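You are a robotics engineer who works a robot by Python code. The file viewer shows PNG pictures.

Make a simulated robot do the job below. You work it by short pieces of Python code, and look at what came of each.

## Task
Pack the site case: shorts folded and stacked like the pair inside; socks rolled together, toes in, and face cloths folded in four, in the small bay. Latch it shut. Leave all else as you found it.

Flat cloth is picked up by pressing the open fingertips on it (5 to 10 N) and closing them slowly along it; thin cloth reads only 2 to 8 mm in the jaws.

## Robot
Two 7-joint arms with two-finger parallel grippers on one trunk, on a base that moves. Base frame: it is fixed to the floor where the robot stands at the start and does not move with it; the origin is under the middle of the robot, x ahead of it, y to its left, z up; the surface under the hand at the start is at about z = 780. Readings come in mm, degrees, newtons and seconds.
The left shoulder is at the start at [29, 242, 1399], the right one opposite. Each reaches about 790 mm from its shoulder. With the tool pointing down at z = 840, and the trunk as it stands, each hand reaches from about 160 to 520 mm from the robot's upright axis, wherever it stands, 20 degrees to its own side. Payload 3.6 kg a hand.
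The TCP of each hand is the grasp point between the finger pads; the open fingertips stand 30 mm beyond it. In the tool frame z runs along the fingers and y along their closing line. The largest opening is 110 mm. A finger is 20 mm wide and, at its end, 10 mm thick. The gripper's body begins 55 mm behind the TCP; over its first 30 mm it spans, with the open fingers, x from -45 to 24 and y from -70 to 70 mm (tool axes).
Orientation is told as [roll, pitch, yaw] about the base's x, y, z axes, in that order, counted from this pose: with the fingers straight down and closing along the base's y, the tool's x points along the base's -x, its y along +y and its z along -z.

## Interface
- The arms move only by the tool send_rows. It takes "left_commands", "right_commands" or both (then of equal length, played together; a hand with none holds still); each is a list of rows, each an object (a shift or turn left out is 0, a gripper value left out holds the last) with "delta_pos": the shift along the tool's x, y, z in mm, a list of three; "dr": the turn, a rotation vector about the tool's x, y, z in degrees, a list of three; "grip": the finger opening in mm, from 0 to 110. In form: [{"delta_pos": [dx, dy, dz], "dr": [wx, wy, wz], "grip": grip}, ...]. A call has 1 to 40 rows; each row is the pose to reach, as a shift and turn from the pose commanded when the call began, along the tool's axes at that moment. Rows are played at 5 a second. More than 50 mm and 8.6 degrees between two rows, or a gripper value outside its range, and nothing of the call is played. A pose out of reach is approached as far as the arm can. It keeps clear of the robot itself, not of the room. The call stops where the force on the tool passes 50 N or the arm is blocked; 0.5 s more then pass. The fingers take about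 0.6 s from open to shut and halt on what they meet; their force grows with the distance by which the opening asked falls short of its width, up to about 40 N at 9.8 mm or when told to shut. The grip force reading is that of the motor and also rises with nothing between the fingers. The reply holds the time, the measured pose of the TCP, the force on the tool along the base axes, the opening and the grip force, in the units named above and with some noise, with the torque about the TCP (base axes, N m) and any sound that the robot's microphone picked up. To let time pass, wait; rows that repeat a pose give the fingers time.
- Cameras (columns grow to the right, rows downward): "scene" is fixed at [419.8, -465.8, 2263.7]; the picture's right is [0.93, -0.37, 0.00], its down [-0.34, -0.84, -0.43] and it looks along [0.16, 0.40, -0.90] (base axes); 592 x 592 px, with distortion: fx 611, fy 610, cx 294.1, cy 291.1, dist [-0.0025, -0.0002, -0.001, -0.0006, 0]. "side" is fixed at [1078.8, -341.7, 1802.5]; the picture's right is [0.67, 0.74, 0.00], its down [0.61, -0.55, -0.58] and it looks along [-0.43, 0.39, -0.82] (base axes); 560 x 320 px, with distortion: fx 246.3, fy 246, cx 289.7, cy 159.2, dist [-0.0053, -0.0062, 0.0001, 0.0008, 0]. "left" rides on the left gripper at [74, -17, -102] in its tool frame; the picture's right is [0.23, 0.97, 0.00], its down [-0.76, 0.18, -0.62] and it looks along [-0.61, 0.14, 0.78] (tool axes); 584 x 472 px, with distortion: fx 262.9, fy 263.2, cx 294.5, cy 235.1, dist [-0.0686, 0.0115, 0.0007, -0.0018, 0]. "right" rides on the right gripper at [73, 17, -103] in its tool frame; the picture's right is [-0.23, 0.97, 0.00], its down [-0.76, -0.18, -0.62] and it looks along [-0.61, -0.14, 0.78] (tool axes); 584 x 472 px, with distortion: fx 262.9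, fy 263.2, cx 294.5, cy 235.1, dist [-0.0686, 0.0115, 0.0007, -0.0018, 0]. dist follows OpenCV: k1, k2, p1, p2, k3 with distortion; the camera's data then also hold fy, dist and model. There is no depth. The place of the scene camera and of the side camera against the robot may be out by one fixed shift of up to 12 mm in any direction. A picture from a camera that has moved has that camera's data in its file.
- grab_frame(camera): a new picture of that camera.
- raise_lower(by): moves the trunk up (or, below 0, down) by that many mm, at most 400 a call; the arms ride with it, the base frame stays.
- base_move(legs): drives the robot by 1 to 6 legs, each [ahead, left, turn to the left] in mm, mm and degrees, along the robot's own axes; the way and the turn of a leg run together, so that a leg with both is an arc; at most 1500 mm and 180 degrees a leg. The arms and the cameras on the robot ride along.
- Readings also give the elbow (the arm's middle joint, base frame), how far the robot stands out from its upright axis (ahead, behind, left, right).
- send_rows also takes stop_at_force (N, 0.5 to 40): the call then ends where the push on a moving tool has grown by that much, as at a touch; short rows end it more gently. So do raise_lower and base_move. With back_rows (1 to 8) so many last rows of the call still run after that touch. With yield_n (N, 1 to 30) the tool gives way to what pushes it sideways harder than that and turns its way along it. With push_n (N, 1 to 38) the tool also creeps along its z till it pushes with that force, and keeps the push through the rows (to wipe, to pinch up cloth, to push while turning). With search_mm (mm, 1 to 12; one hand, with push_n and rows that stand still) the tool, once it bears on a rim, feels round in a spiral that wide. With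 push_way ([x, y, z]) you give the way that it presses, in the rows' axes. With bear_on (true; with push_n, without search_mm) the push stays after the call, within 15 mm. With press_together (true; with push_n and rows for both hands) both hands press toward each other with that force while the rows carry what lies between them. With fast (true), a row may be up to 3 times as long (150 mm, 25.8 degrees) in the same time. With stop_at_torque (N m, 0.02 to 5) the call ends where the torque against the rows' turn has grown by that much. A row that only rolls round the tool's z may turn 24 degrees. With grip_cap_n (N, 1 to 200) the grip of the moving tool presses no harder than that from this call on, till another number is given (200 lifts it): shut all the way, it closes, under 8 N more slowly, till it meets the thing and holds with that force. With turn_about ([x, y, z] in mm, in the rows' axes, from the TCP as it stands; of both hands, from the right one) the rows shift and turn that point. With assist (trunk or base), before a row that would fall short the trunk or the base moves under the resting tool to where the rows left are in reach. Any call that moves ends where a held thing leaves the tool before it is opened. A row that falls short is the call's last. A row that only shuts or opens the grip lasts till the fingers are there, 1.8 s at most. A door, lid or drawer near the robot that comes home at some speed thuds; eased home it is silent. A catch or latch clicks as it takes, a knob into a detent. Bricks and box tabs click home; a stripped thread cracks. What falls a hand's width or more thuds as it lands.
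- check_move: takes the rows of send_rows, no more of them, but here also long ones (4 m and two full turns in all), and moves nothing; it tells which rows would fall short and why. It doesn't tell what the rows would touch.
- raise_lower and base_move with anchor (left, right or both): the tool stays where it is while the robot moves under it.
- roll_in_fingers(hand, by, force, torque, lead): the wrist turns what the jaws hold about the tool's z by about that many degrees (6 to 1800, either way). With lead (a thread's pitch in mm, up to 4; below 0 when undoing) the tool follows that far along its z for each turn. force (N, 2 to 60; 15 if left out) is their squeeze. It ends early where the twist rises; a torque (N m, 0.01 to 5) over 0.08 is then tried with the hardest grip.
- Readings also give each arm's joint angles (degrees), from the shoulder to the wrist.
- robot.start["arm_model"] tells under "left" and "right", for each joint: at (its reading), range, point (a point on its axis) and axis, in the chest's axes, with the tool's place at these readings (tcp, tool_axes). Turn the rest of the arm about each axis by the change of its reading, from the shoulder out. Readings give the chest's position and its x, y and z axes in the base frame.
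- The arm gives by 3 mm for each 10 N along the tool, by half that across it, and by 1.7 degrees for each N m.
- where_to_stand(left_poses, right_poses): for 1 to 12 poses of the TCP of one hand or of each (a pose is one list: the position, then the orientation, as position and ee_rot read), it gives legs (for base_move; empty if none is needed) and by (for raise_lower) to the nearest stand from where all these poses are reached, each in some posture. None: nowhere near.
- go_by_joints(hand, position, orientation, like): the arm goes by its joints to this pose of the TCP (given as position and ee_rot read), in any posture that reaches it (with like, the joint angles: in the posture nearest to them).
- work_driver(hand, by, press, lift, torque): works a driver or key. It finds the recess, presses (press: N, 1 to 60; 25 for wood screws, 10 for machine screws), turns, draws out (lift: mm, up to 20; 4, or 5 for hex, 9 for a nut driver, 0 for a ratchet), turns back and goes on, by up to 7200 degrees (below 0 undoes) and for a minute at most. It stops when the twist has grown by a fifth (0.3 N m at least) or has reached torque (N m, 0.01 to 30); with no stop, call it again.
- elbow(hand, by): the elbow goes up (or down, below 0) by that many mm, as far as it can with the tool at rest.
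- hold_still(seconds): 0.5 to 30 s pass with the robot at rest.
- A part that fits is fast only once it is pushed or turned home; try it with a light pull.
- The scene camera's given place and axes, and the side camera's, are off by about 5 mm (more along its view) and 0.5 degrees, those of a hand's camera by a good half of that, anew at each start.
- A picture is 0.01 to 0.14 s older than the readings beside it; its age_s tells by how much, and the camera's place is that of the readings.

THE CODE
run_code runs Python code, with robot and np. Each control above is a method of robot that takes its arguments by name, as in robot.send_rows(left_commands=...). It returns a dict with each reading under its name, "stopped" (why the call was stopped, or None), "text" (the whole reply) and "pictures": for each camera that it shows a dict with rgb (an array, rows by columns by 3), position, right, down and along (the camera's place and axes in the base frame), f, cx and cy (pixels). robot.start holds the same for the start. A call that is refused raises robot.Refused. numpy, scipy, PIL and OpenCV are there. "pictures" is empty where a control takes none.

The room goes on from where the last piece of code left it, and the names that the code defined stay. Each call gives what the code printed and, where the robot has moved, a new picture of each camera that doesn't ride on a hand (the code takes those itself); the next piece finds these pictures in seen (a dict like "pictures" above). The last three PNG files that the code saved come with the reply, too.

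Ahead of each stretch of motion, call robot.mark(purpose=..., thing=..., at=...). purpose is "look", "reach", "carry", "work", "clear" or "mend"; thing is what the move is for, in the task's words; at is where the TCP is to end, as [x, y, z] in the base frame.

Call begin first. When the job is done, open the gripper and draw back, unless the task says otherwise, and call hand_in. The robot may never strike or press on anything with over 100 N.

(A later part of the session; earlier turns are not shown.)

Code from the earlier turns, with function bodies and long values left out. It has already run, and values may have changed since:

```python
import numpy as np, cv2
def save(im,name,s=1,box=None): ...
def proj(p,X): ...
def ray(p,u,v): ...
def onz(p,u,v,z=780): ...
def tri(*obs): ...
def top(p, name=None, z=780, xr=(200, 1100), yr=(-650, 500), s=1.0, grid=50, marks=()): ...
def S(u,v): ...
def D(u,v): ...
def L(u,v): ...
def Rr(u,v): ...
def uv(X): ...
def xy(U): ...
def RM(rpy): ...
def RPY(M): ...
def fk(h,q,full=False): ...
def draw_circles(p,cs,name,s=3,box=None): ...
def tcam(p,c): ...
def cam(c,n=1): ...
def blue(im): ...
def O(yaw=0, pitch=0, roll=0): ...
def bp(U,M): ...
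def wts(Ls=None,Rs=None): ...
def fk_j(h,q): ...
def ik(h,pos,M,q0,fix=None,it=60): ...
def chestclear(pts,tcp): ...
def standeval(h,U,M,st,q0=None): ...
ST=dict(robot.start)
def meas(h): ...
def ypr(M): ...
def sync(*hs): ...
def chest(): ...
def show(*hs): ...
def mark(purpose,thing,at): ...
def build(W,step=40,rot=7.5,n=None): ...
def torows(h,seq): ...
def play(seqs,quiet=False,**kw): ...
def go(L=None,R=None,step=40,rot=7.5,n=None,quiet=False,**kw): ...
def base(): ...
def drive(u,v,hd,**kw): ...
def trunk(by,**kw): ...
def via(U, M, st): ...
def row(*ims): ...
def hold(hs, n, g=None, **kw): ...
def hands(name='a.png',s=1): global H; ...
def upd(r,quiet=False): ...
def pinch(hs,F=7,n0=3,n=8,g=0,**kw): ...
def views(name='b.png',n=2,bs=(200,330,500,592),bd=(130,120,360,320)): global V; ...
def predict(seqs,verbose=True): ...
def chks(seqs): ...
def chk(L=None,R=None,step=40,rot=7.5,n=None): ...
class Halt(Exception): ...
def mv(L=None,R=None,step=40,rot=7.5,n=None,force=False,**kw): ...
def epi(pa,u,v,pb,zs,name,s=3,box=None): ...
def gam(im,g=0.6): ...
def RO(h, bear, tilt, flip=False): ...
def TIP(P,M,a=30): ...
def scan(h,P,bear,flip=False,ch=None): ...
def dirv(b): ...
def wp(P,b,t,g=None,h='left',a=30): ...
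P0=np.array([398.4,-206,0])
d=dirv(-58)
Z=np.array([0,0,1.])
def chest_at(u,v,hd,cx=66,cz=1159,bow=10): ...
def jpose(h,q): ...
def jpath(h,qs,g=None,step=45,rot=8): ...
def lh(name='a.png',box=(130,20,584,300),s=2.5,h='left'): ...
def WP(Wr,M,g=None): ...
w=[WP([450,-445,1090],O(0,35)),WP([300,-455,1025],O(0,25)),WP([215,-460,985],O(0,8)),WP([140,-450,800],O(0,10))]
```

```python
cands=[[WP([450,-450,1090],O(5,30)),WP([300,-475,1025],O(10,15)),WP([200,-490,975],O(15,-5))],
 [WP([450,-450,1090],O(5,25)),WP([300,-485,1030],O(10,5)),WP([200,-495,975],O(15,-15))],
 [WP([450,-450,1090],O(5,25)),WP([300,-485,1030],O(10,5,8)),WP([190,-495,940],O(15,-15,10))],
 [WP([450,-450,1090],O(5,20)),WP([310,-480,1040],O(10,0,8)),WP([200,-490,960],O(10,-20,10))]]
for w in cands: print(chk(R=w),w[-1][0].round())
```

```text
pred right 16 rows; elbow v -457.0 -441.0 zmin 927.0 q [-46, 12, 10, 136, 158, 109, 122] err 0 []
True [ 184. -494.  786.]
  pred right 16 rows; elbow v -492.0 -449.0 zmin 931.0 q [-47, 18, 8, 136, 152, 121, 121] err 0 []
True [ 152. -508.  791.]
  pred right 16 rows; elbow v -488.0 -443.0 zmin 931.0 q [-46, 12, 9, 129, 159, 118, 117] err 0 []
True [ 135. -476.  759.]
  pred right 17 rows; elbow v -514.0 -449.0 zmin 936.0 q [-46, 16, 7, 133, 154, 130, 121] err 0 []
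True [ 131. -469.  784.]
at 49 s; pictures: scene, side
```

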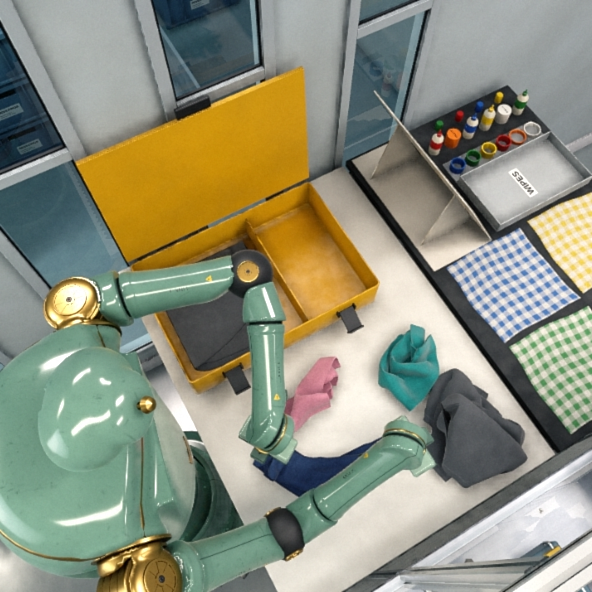

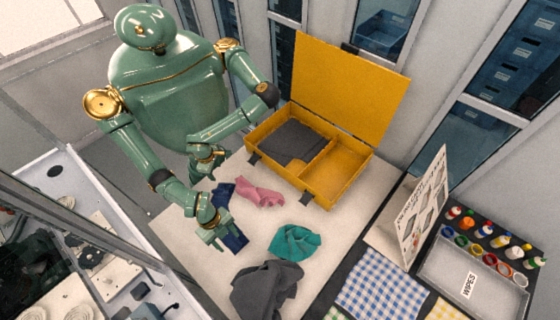

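```python
w=[WP([450,-450,1090],O(5,25)),WP([300,-485,1030],O(10,5,8)),WP([170,-487,925],O(15,-15,10))]
mark('clear','socks',w[-1][0])
mv(R=w,step=46)
mark('reach','socks',[431,-259,957])
drive(140,-205,-33,anchor='left')
lh(); V={c:cam(c,3) for c in ('scene','side')}
save(gam(row(top(H['left'],z=790,xr=(330,740),yr=(-480,-160),s=1.8),top(V['scene'],z=790,xr=(330,740),yr=(-480,-160),s=1.8)),0.65),'b.png')
```

```text
pred right 16 rows; elbow v -489.0 -420.0 zmin 931.0 q [-49, 8, 10, 127, 159, 111, 117] err 0 []
   stops so far : 1
R [ 114.1 -466.1  744.6] ypr [ 15. -15.  10.] F [0.1 0.9 0.1] gap 57.8 gf 0.1 elb [ -73. -361. 1024.] q [-46, -4, 17, 127, 151, 115, 102]
   stops so far : 1
base [ 145.  -206.6  -32.7] chest [ 176. -226. 1240.]
L [ 431.9 -257.6  957.6] ypr [-148.   -0.   -5.] F [ 0.2 -0.   0. ] gap 56.2 gf 0.1 elb [ 631.  -90. 1268.] q [105, 27, -120, 136, 105, -79, 15]
R [   8.  -475.9  744.5] ypr [ -8. -15.  10.] F [ 0.5  0.7 -0.1] gap 57.8 gf 0.1 elb [-125. -306. 1024.] q [-46, -4, 17, 127, 151, 115, 102]
at 56 s; pictures: scene, side, a.png, b.png
```

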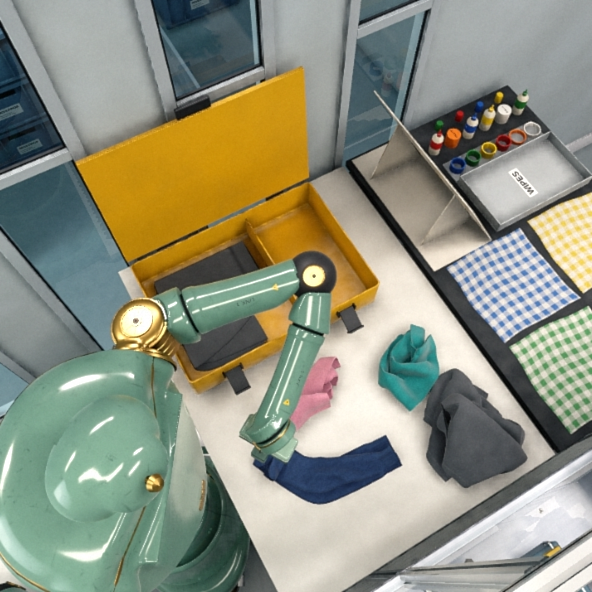

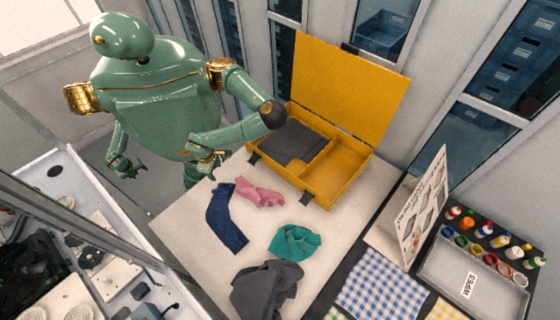

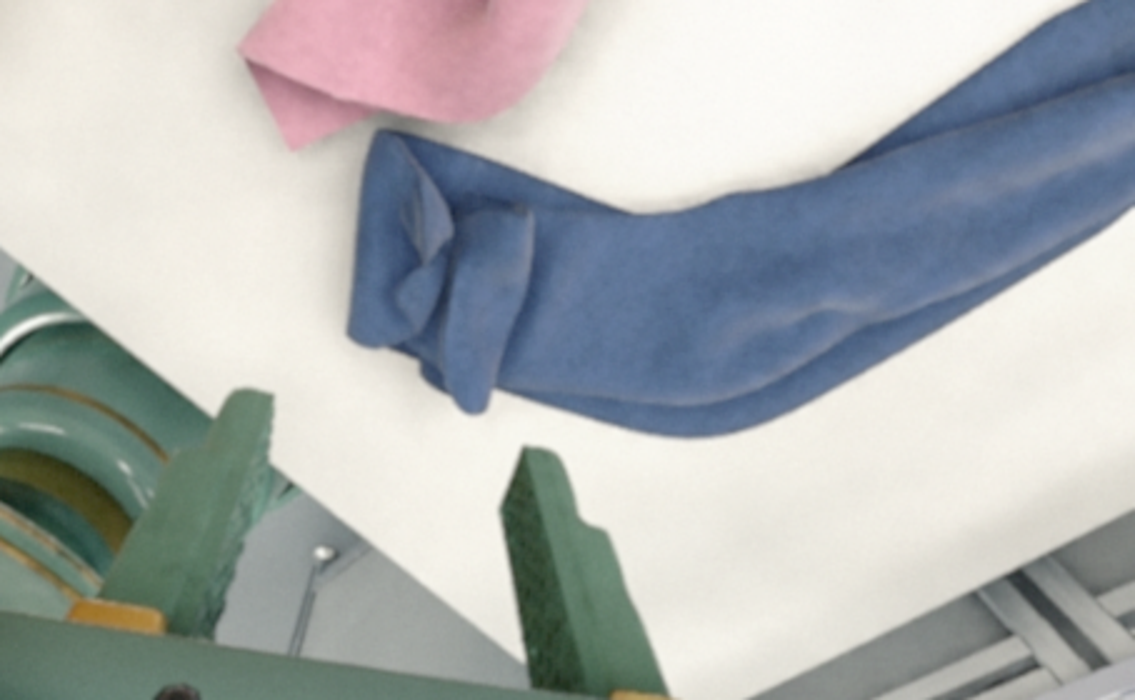

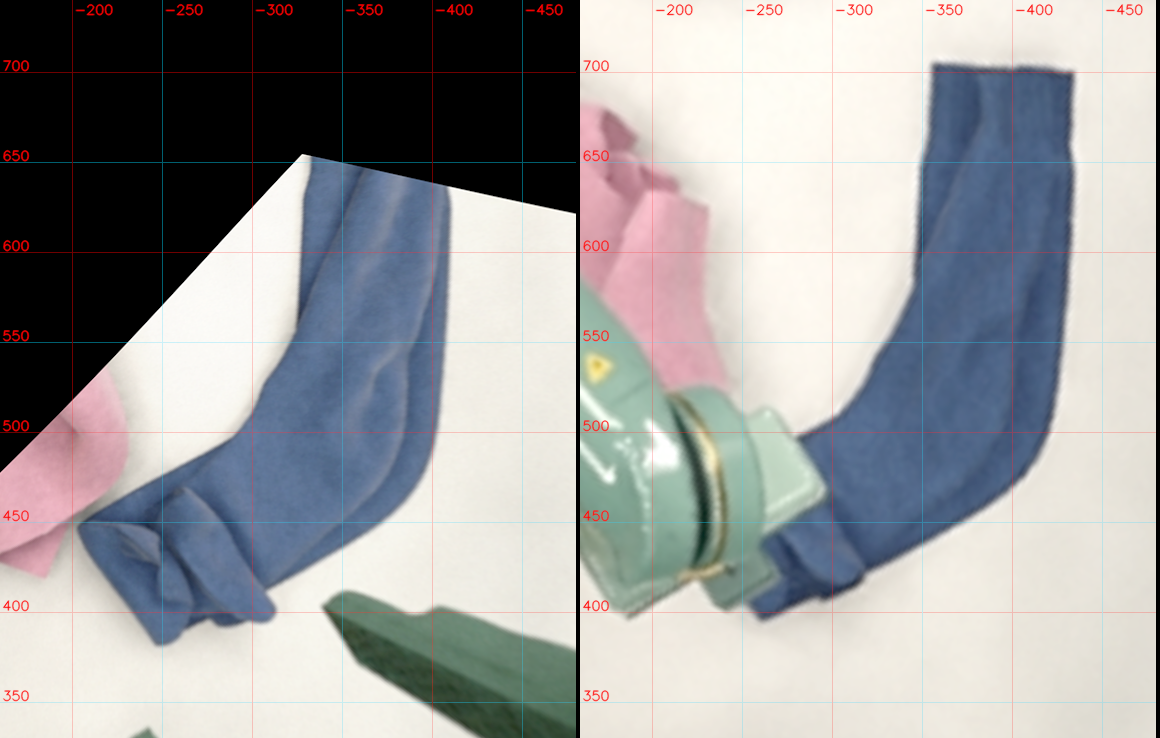

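```python
C=np.array([428,-254,0.])
mark('reach','socks',C+Z*822)
mv([wp(C+Z*830,-57,-6,76)],step=35)
def tipmarks(h):
    p,M=meas(h); g=ST[h+'_finger_gap']
    return [p+M@[x,y,30] for x in (-10,10) for y in (-g/2-10,-g/2,g/2,g/2+10)]
def ltop(z=792,xr=(330,600),yr=(-440,-170),s=2.5,h='left'):
    return gam(top(H[h],z=z,xr=xr,yr=yr,s=s,marks=tipmarks(h)),0.65)
lh(); save(ltop(),'b.png')
```

```text
pred left 3 rows; elbow v -90.0 -85.0 zmin 1178.0 q [88, 27, -128, 134, 69, -79, 28] err 0 []
   stops so far : 1
L [ 426.  -251.8  860.3] ypr [-147.   -0.    6.] F [-0.1  0.1 -0.2] gap 76.4 gf 0.2 elb [ 626.  -85. 1178.] q [88, 27, -128, 134, 69, -80, 28]
at 57 s; pictures: scene, side, a.png, b.png
```

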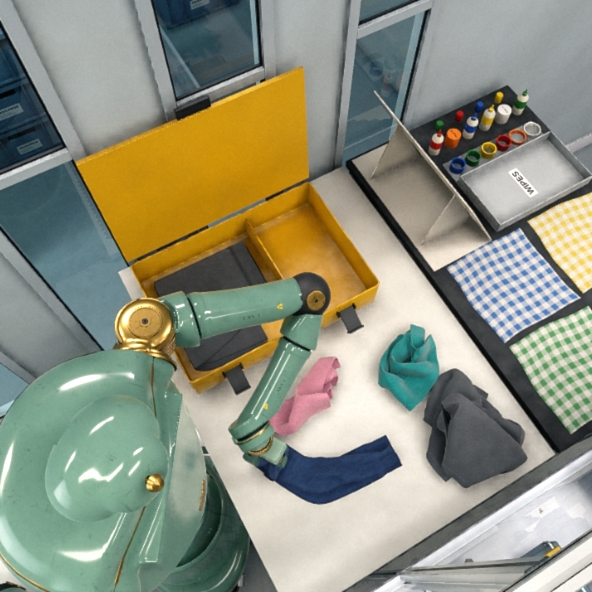

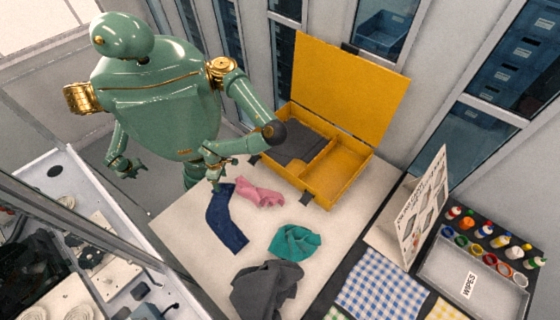

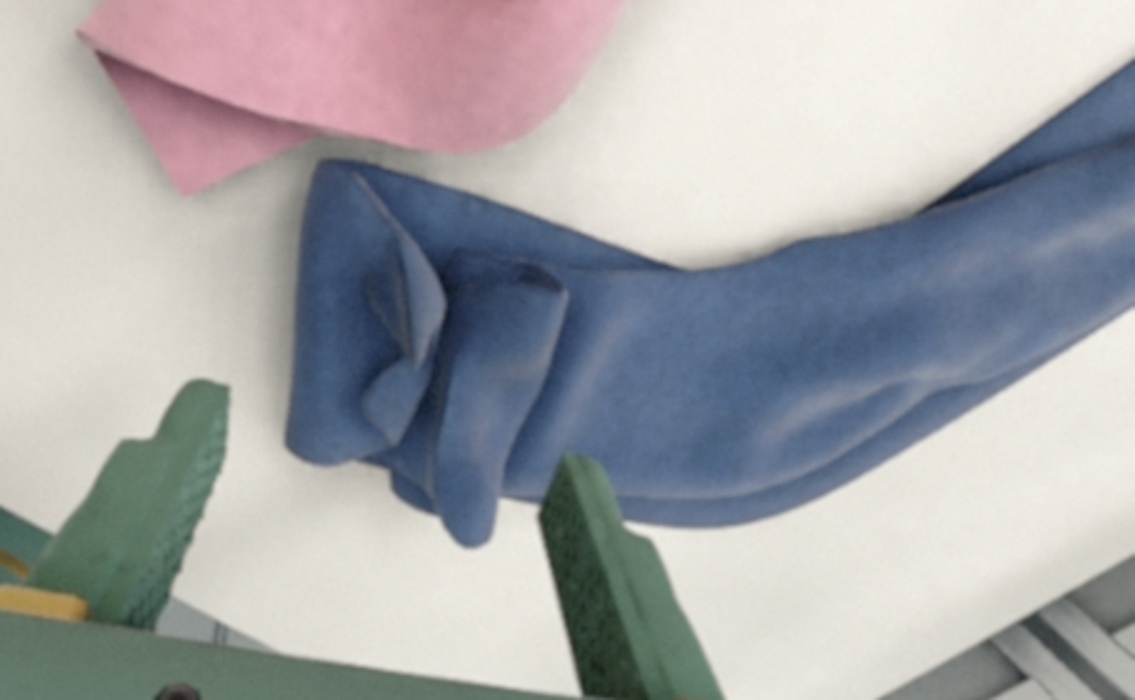

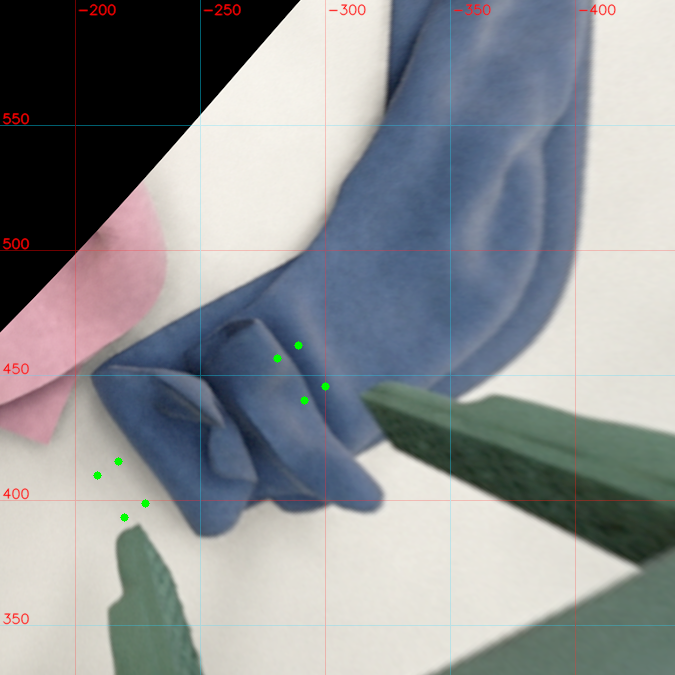

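```python
C=np.array([434.3,-258.2,0.]); d=dirv(-57)
mark('work','socks',C+Z*820)
mv([wp(C+Z*790.5,-57,-6,76),wp(C+Z*789,-57,-6,18)],step=25,n=[2,2])
lh('a.png',s=2)
w=[wp(C+d*4+Z*800,-55,22),wp(C+d*8+Z*807,-52,52)]
mv(w)
lh('b.png',s=2); views('c.png')
```

```text
pred left 4 rows; elbow v -83.0 -83.0 zmin 1151.0 q [82, 27, -129, 126, 64, -76, 24] err 0 []
   stops so far : 1
L [ 432.7 -255.8  819.1] ypr [-147.   -0.    6.] F [0.  0.  0.6] gap 18.6 gf 0.3 elb [ 619.  -77. 1145.] q [81, 28, -128, 126, 65, -78, 23]
  pred left 9 rows; elbow v -187.0 -92.0 zmin 1134.0 q [80, 6, -127, 71, 157, -105, -19] err 0 []
   stops so far : 1
L [ 452.9 -283.9  825.9] ypr [-142.   -0.  -52.] F [ 0.7 -0.1  1.1] gap 18.2 gf 0.1 elb [ 576. -173. 1118.] q [76, 8, -120, 72, 154, -111, -14]
at 61 s; pictures: scene, side, a.png, b.png, c.png
```

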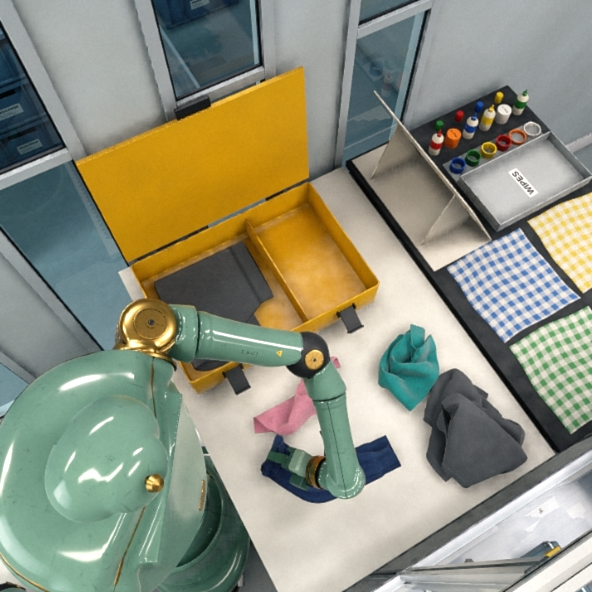

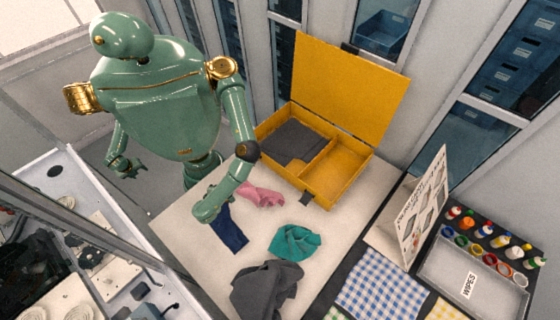

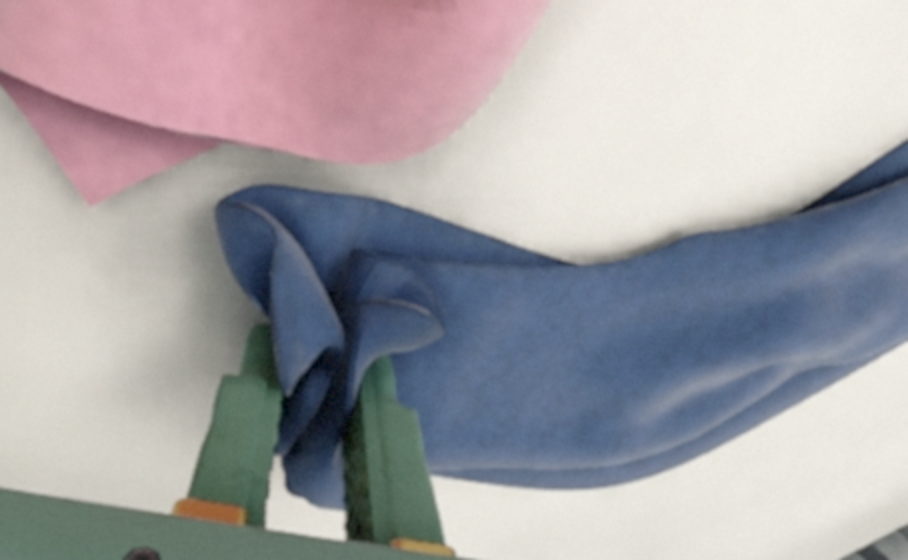

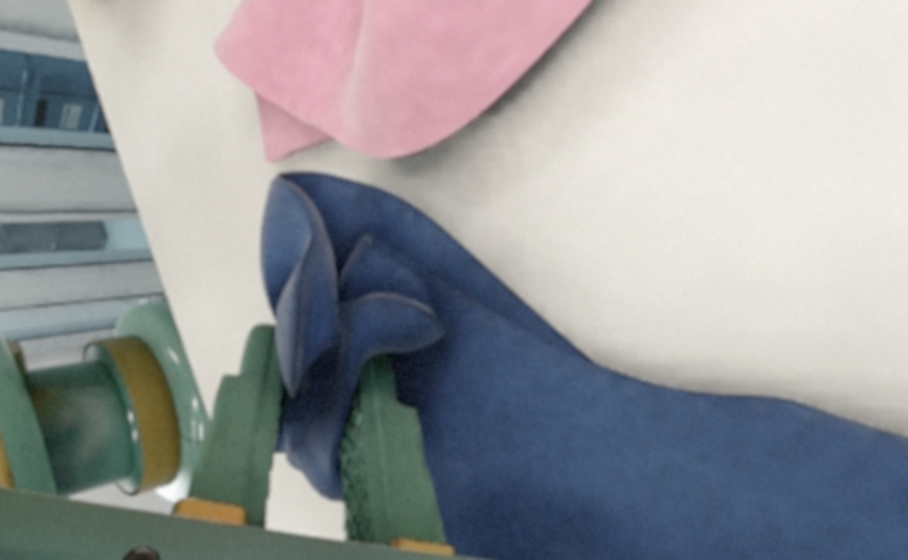

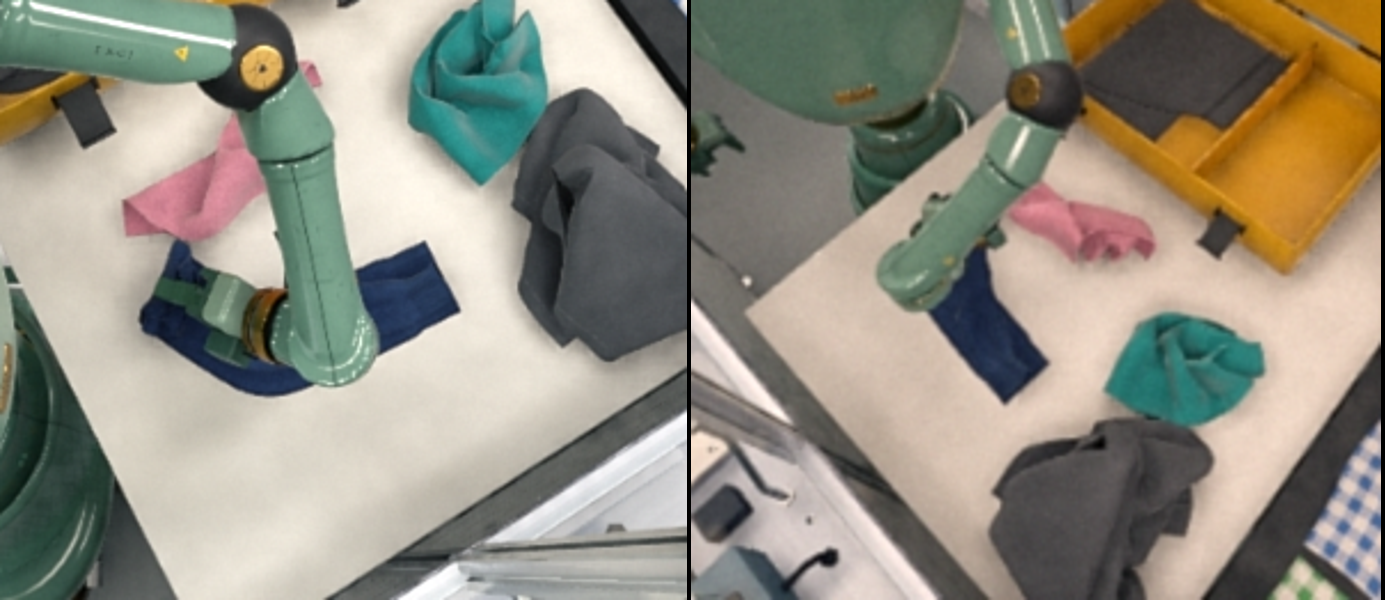

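```python
d=dirv(-52); P=C+dirv(-57)*8
def fr(b,t): 
    M=RO('left',b,t); back=-M[:,2]; up=np.cross(back,np.array([-np.sin(np.radians(b)),np.cos(np.radians(b)),0])); return back,up
back,up=fr(-52,56); print(back,up)
P1=P+d*18+Z*807
w=[wp(P1,-52,56),wp(P1+up*6,-52,56,30),wp(P1+up*8+back*35,-52,52,32),wp(P1+d*15+Z*50,-48,5,50)]
mv(w,step=22)
lh(s=2); save(ltop(),'b.png')
```

```text
[ 0.5104065  -0.65329052  0.5591929 ] [-0.34427353  0.44065002  0.82903757]
  pred left 11 rows; elbow v -197.0 -94.0 zmin 1109.0 q [91, 26, -118, 120, 97, -80, 15] err 0 []
   stops so far : 1
L [ 459.8 -292.4  887.1] ypr [-138.   -0.   -5.] F [0.2 0.2 0.1] gap 50.5 gf 0.0 elb [ 625.  -77. 1166.] q [84, 29, -110, 121, 98, -90, 17]
at 64 s; pictures: scene, side, a.png, b.png
```

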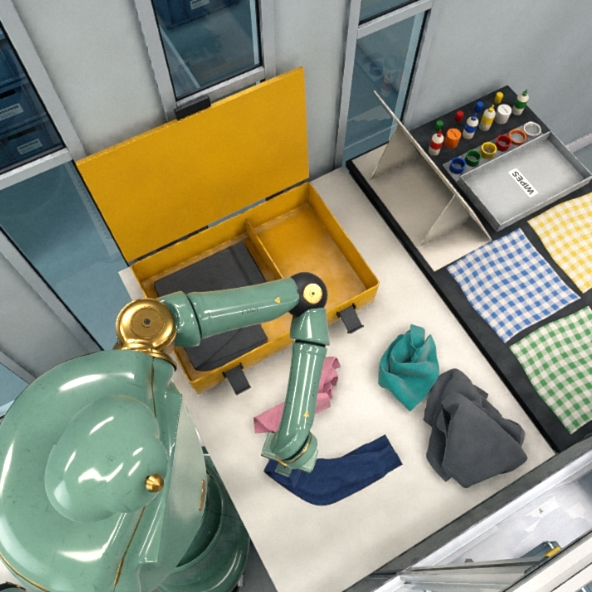

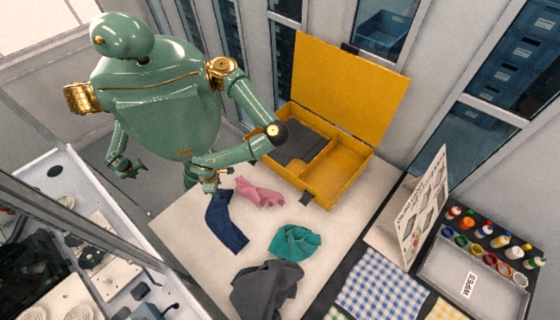

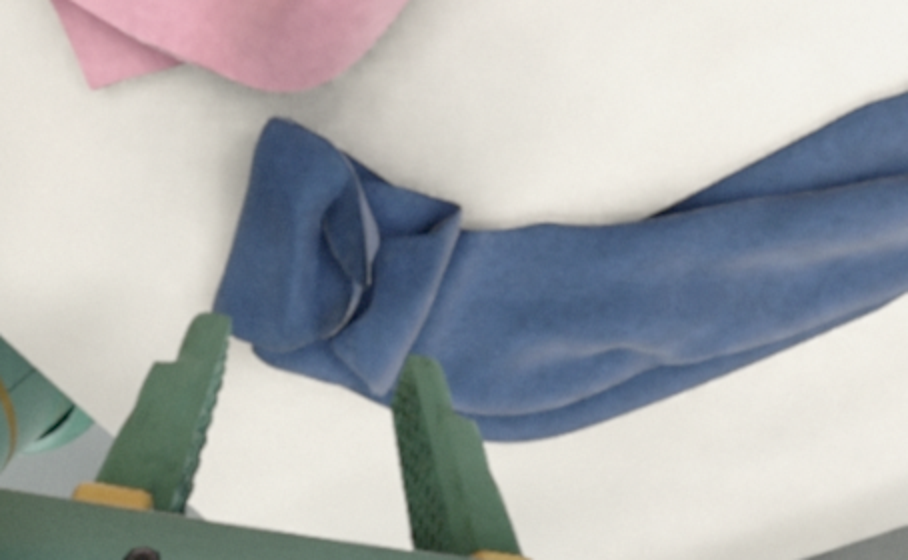

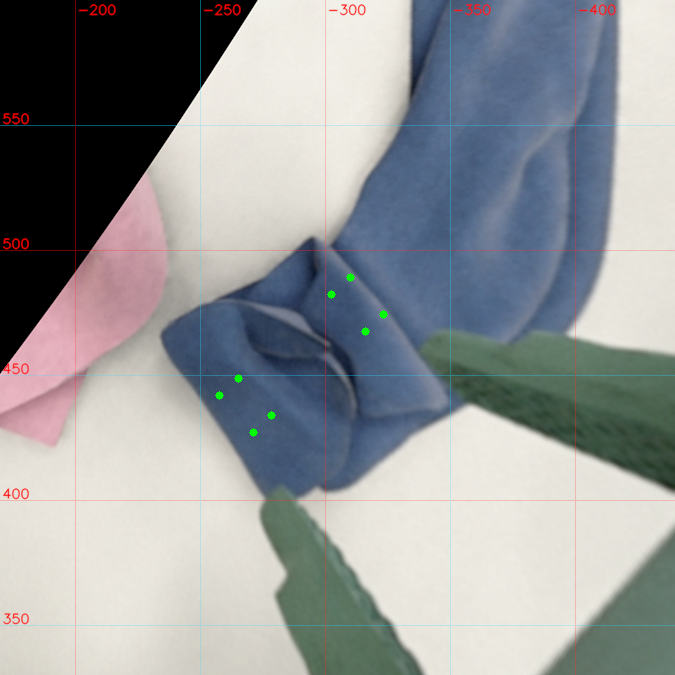

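```python
def wf(F,b,t,g,gc=None):
    back,up=fr(b,t); return wp(np.array(F)+up*g/2,b,t,g if gc is None else gc)
B=np.array([434,-256,0.]); d=dirv(-56)
F=B+d*24+Z*793
mark('reach','socks',F+Z*30)
mv([wf(F+Z*28-d*4,-56,-12,30),wf(F,-56,-14,29)],step=25)
lh('a.png',s=2)
mark('work','socks',B+d*90+Z*835)
mv([wf(F,-56,-3,16),wf(F+Z*1,-56,8,6,0)],n=[2,2])
lh('b.png',s=2)
```

```text
pred left 5 rows; elbow v -60.0 -31.0 zmin 1102.0 q [69, 34, -119, 129, 54, -87, 24] err 0 []
   stops so far : 1
L [ 435.7 -257.7  818.9] ypr [-146.    0.   14.] F [-0.2  0.4  0.1] gap 30.4 gf 0.1 elb [ 605.  -29. 1102.] q [69, 35, -118, 129, 54, -87, 24]
  pred left 4 rows; elbow v -84.0 -44.0 zmin 1112.0 q [77, 27, -115, 114, 91, -84, 6] err 0 []
   stops so far : 1
L [ 447.7 -277.1  824.4] ypr [-146.   -0.   -8.] F [0.2 0.1 1. ] gap 3.0 gf 39.6 elb [ 615.  -83. 1132.] q [77, 27, -115, 115, 91, -84, 6]
at 67 s; pictures: scene, side, a.png, b.png
```

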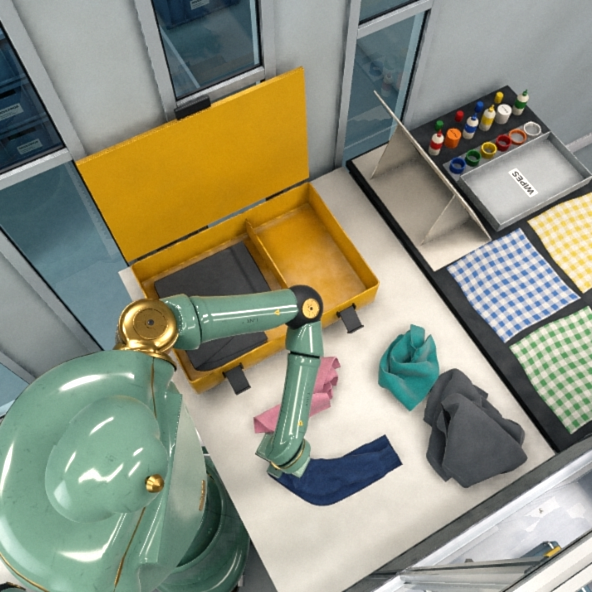

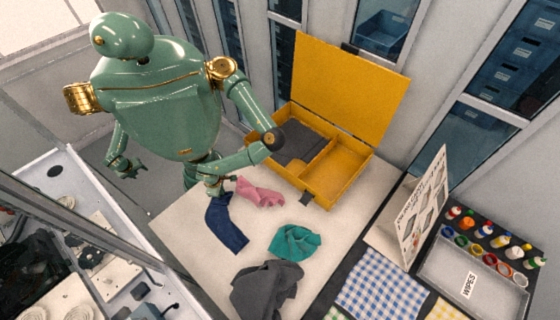

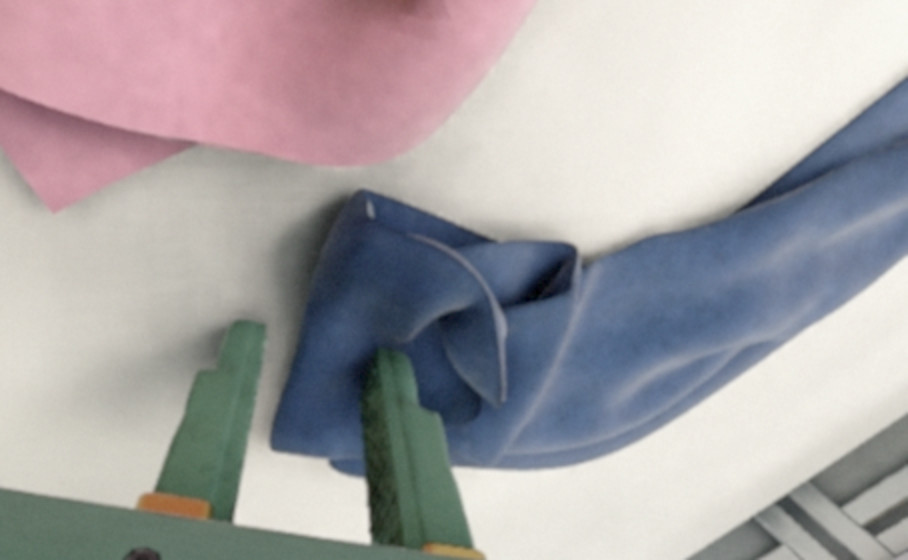

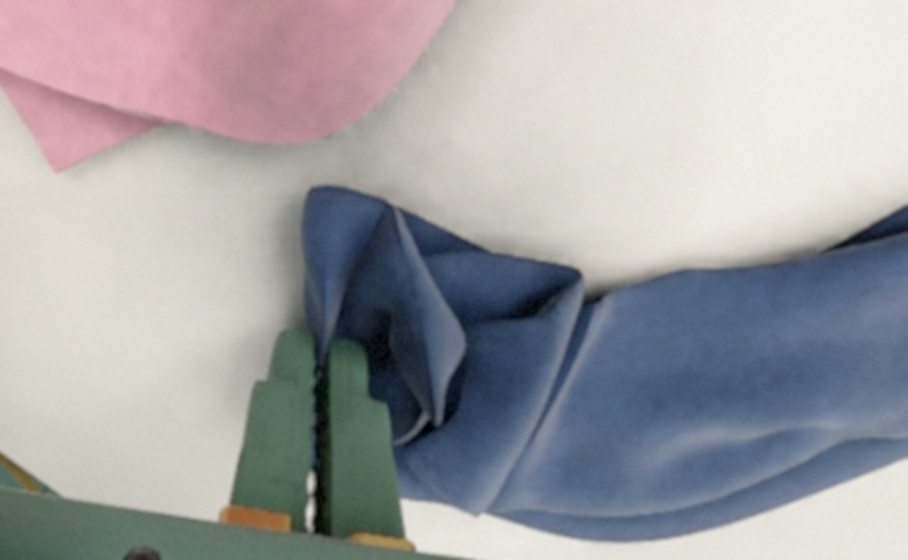

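```python
d=dirv(-52); F0=F*[1,1,0]
w=[wp(F0+d*10+Z*814,-55,20),wp(F0+d*32+Z*826,-52,36),wp(F0+d*58+Z*816,-48,54)]
mv(w,step=18)
lh('a.png',s=2)
P1=F0+d*58+Z*816; back,up=fr(-48,54)
w=[wp(P1+up*7,-48,54,14),wp(P1+up*8+back*30,-48,50,18),wp(P1+d*0+Z*42,-42,5,40)]
mv(w,step=22)
lh('b.png',s=2); save(ltop(z=797,xr=(380,620),yr=(-450,-200)),'c.png')
```

```text
pred left 8 rows; elbow v -216.0 -97.0 zmin 1097.0 q [71, -2, -111, 41, 164, -134, -11] err 1 []
   stops so far : 1
L [ 499.3 -340.1  834. ] ypr [-138.    0.  -54.] F [ 0.5 -0.1  1.4] gap 3.0 gf 39.9 elb [ 535. -216. 1097.] q [71, -2, -110, 41, 164, -134, -11]
  pred left 10 rows; elbow v -213.0 -87.0 zmin 1101.0 q [82, 27, -106, 112, 102, -90, 16] err 0 []
   stops so far : 1
L [ 484.8 -322.9  888.2] ypr [-132.    0.   -5.] F [ 0.1 -0.1 -0.2] gap 39.9 gf 0.0 elb [ 622.  -84. 1156.] q [81, 28, -104, 113, 101, -92, 16]
at 71 s; pictures: scene, side, a.png, b.png, c.png
```

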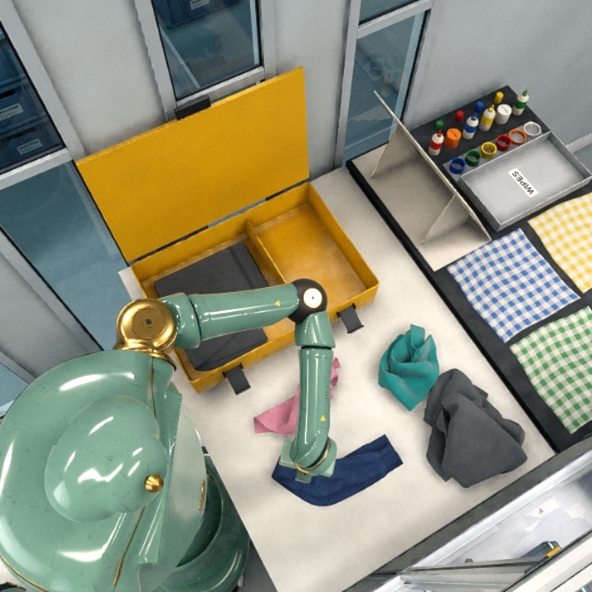

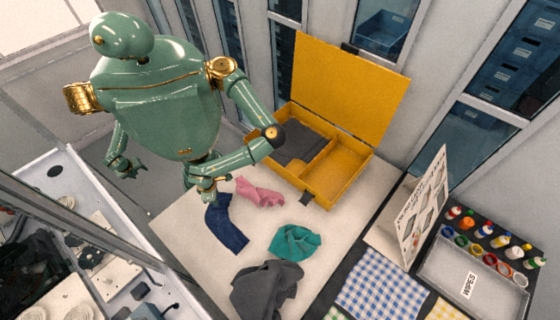

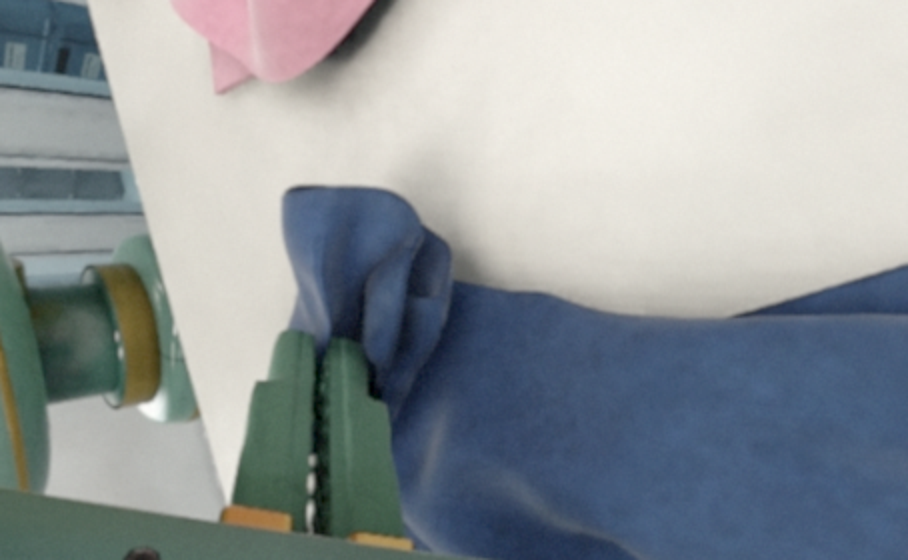

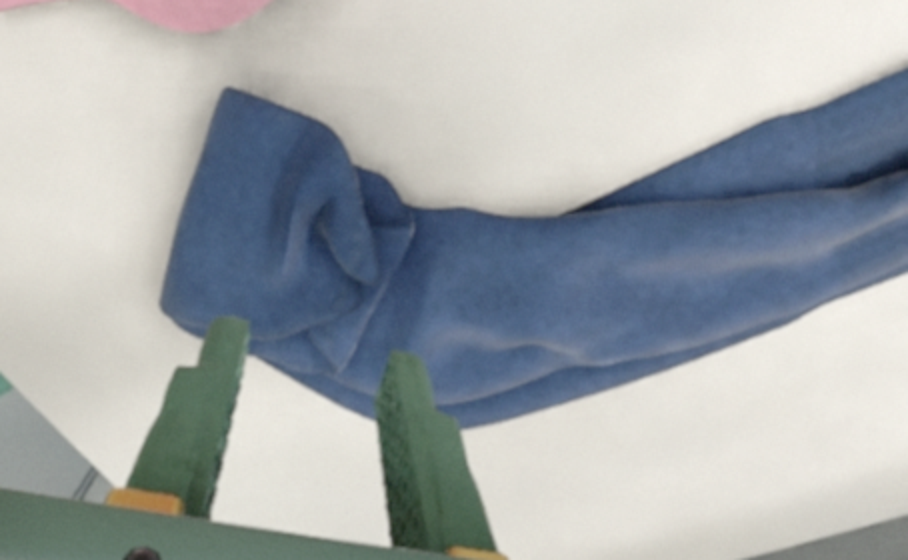

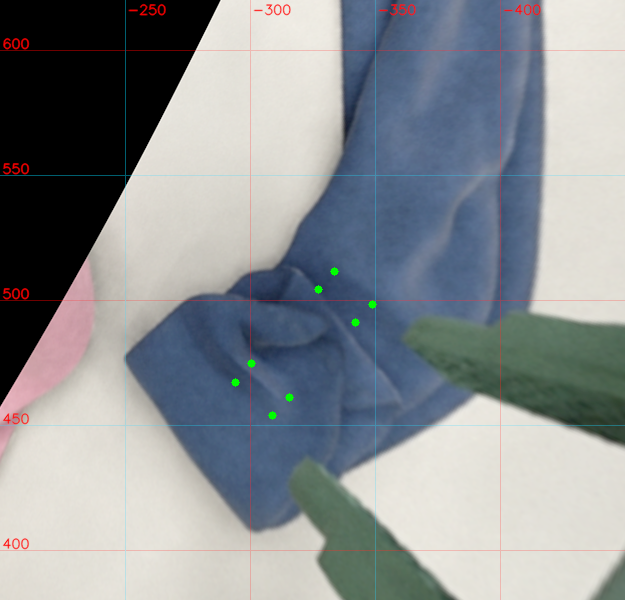

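```python
B=np.array([443,-276,0.]); d=dirv(-50)
F=B+d*77
mark('work','socks',F+Z*825)
mv([wf(F+Z*825,-50,-2,86),wf(F+Z*791,-50,-3,86)],step=25)
mv([wf(F+Z*792,-49,6,62),wf(F-d*3+Z*794,-47,16,38),wf(F-d*5+Z*795,-44,24,18)],n=[2,2,2])
lh('a.png',s=2)
mv([wf(F-d*3+Z*799,-32,50,18)])
lh('b.png',s=2)
```

```text
pred left 4 rows; elbow v -74.0 -64.0 zmin 1106.0 q [70, 29, -109, 115, 77, -87, 14] err 0 []
   stops so far : 1
L [ 463.9 -301.3  818.7] ypr [-140.    0.    3.] F [ 0.1 -0.1  1.4] gap 86.3 gf 0.3 elb [ 606.  -64. 1106.] q [70, 29, -109, 115, 77, -86, 14]
  pred left 6 rows; elbow v -129.0 -76.0 zmin 1113.0 q [75, 18, -105, 85, 120, -95, -5] err 0 []
   stops so far : 1
L [ 491.4 -334.5  826.8] ypr [-134.    0.  -24.] F [ 0.5 -0.2  0.5] gap 16.0 gf 1.3 elb [ 596. -129. 1119.] q [74, 18, -105, 85, 120, -96, -4]
  pred left 4 rows; elbow v -180.0 -138.0 zmin 1096.0 q [70, 6, -106, 48, 157, -119, -9] err 0 []
   stops so far : 1
L [ 504.8 -342.5  825.2] ypr [-122.   -0.  -50.] F [1.  0.1 0.8] gap 16.3 gf 0.7 elb [ 561. -179. 1095.] q [70, 6, -105, 49, 156, -119, -8]
at 76 s; pictures: scene, side, a.png, b.png
```

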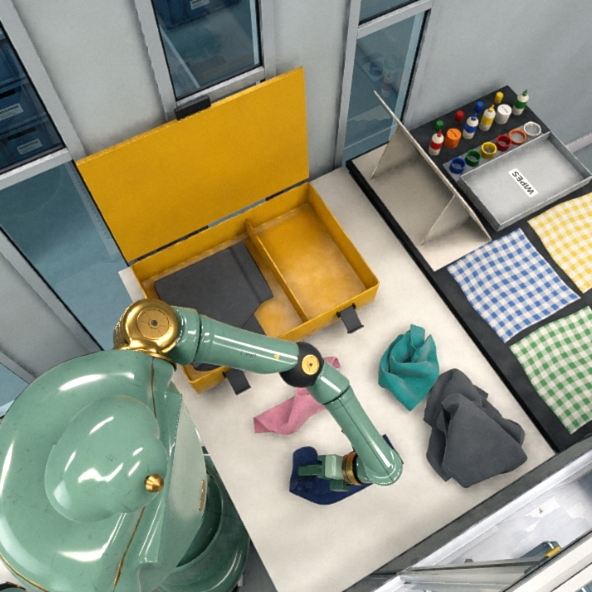

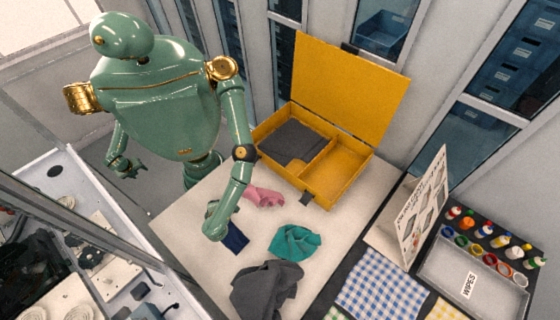

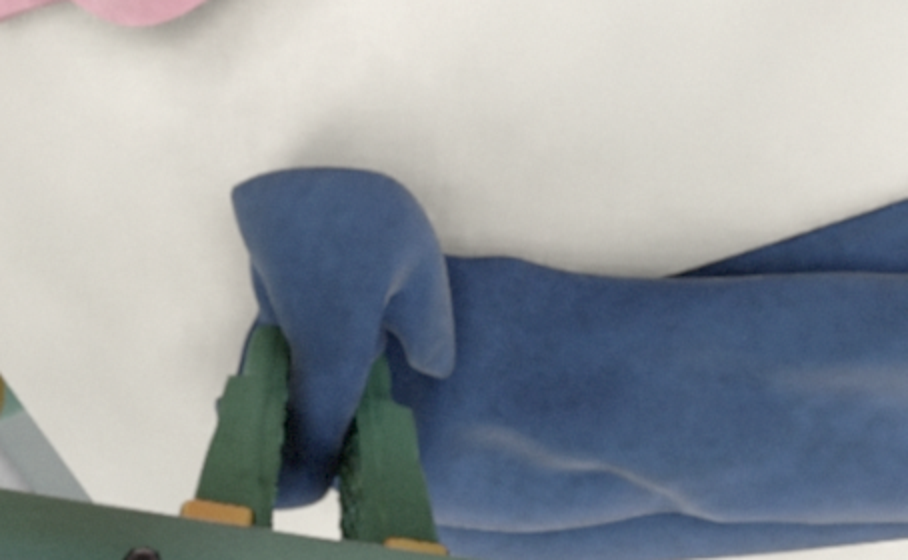

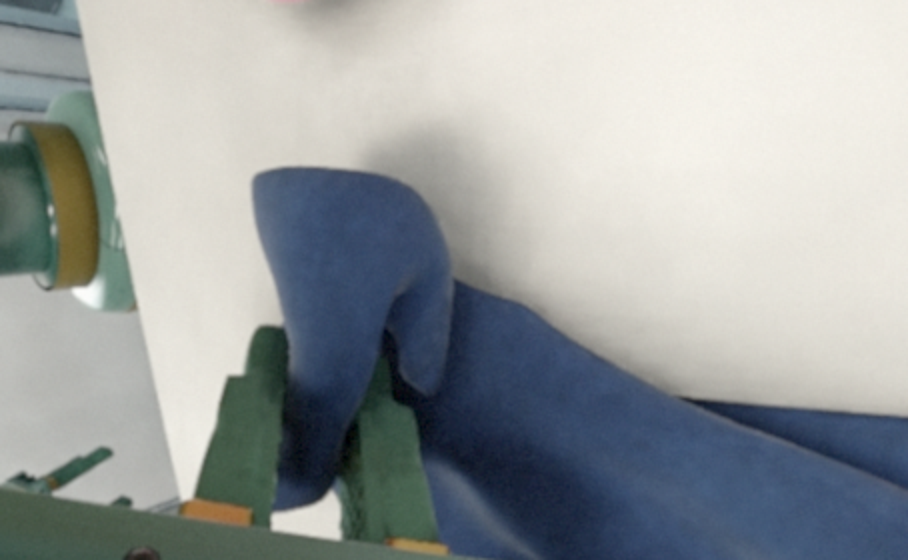

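```python
def wu(U,b,t,g):
    back,up=fr(b,t); return wp(np.array(U)-up*g/2,b,t,g)
F1=F-d*3+Z*799; U=F1+fr(-32,50)[1]*18; d=dirv(-32)
mv([wu(U+d*3,-32,32,32),wu(U+d*8-Z*2,-32,16,62),wu(U+d*8+Z*38,-30,0,66)],step=22)
lh('a.png',s=2); save(ltop(z=800,xr=(400,640),yr=(-460,-230)),'b.png'); views('c.png')
```

```text
pred left 9 rows; elbow v -162.0 -98.0 zmin 1104.0 q [85, 25, -108, 107, 97, -85, 23] err 0 []
   stops so far : 1
L [ 516.3 -347.1  881.3] ypr [-120.    0.    0.] F [ 0.   0.2 -0.4] gap 64.6 gf 0.1 elb [ 622.  -94. 1166.] q [83, 26, -107, 107, 96, -86, 24]
at 78 s; pictures: scene, side, a.png, b.png, c.png
```

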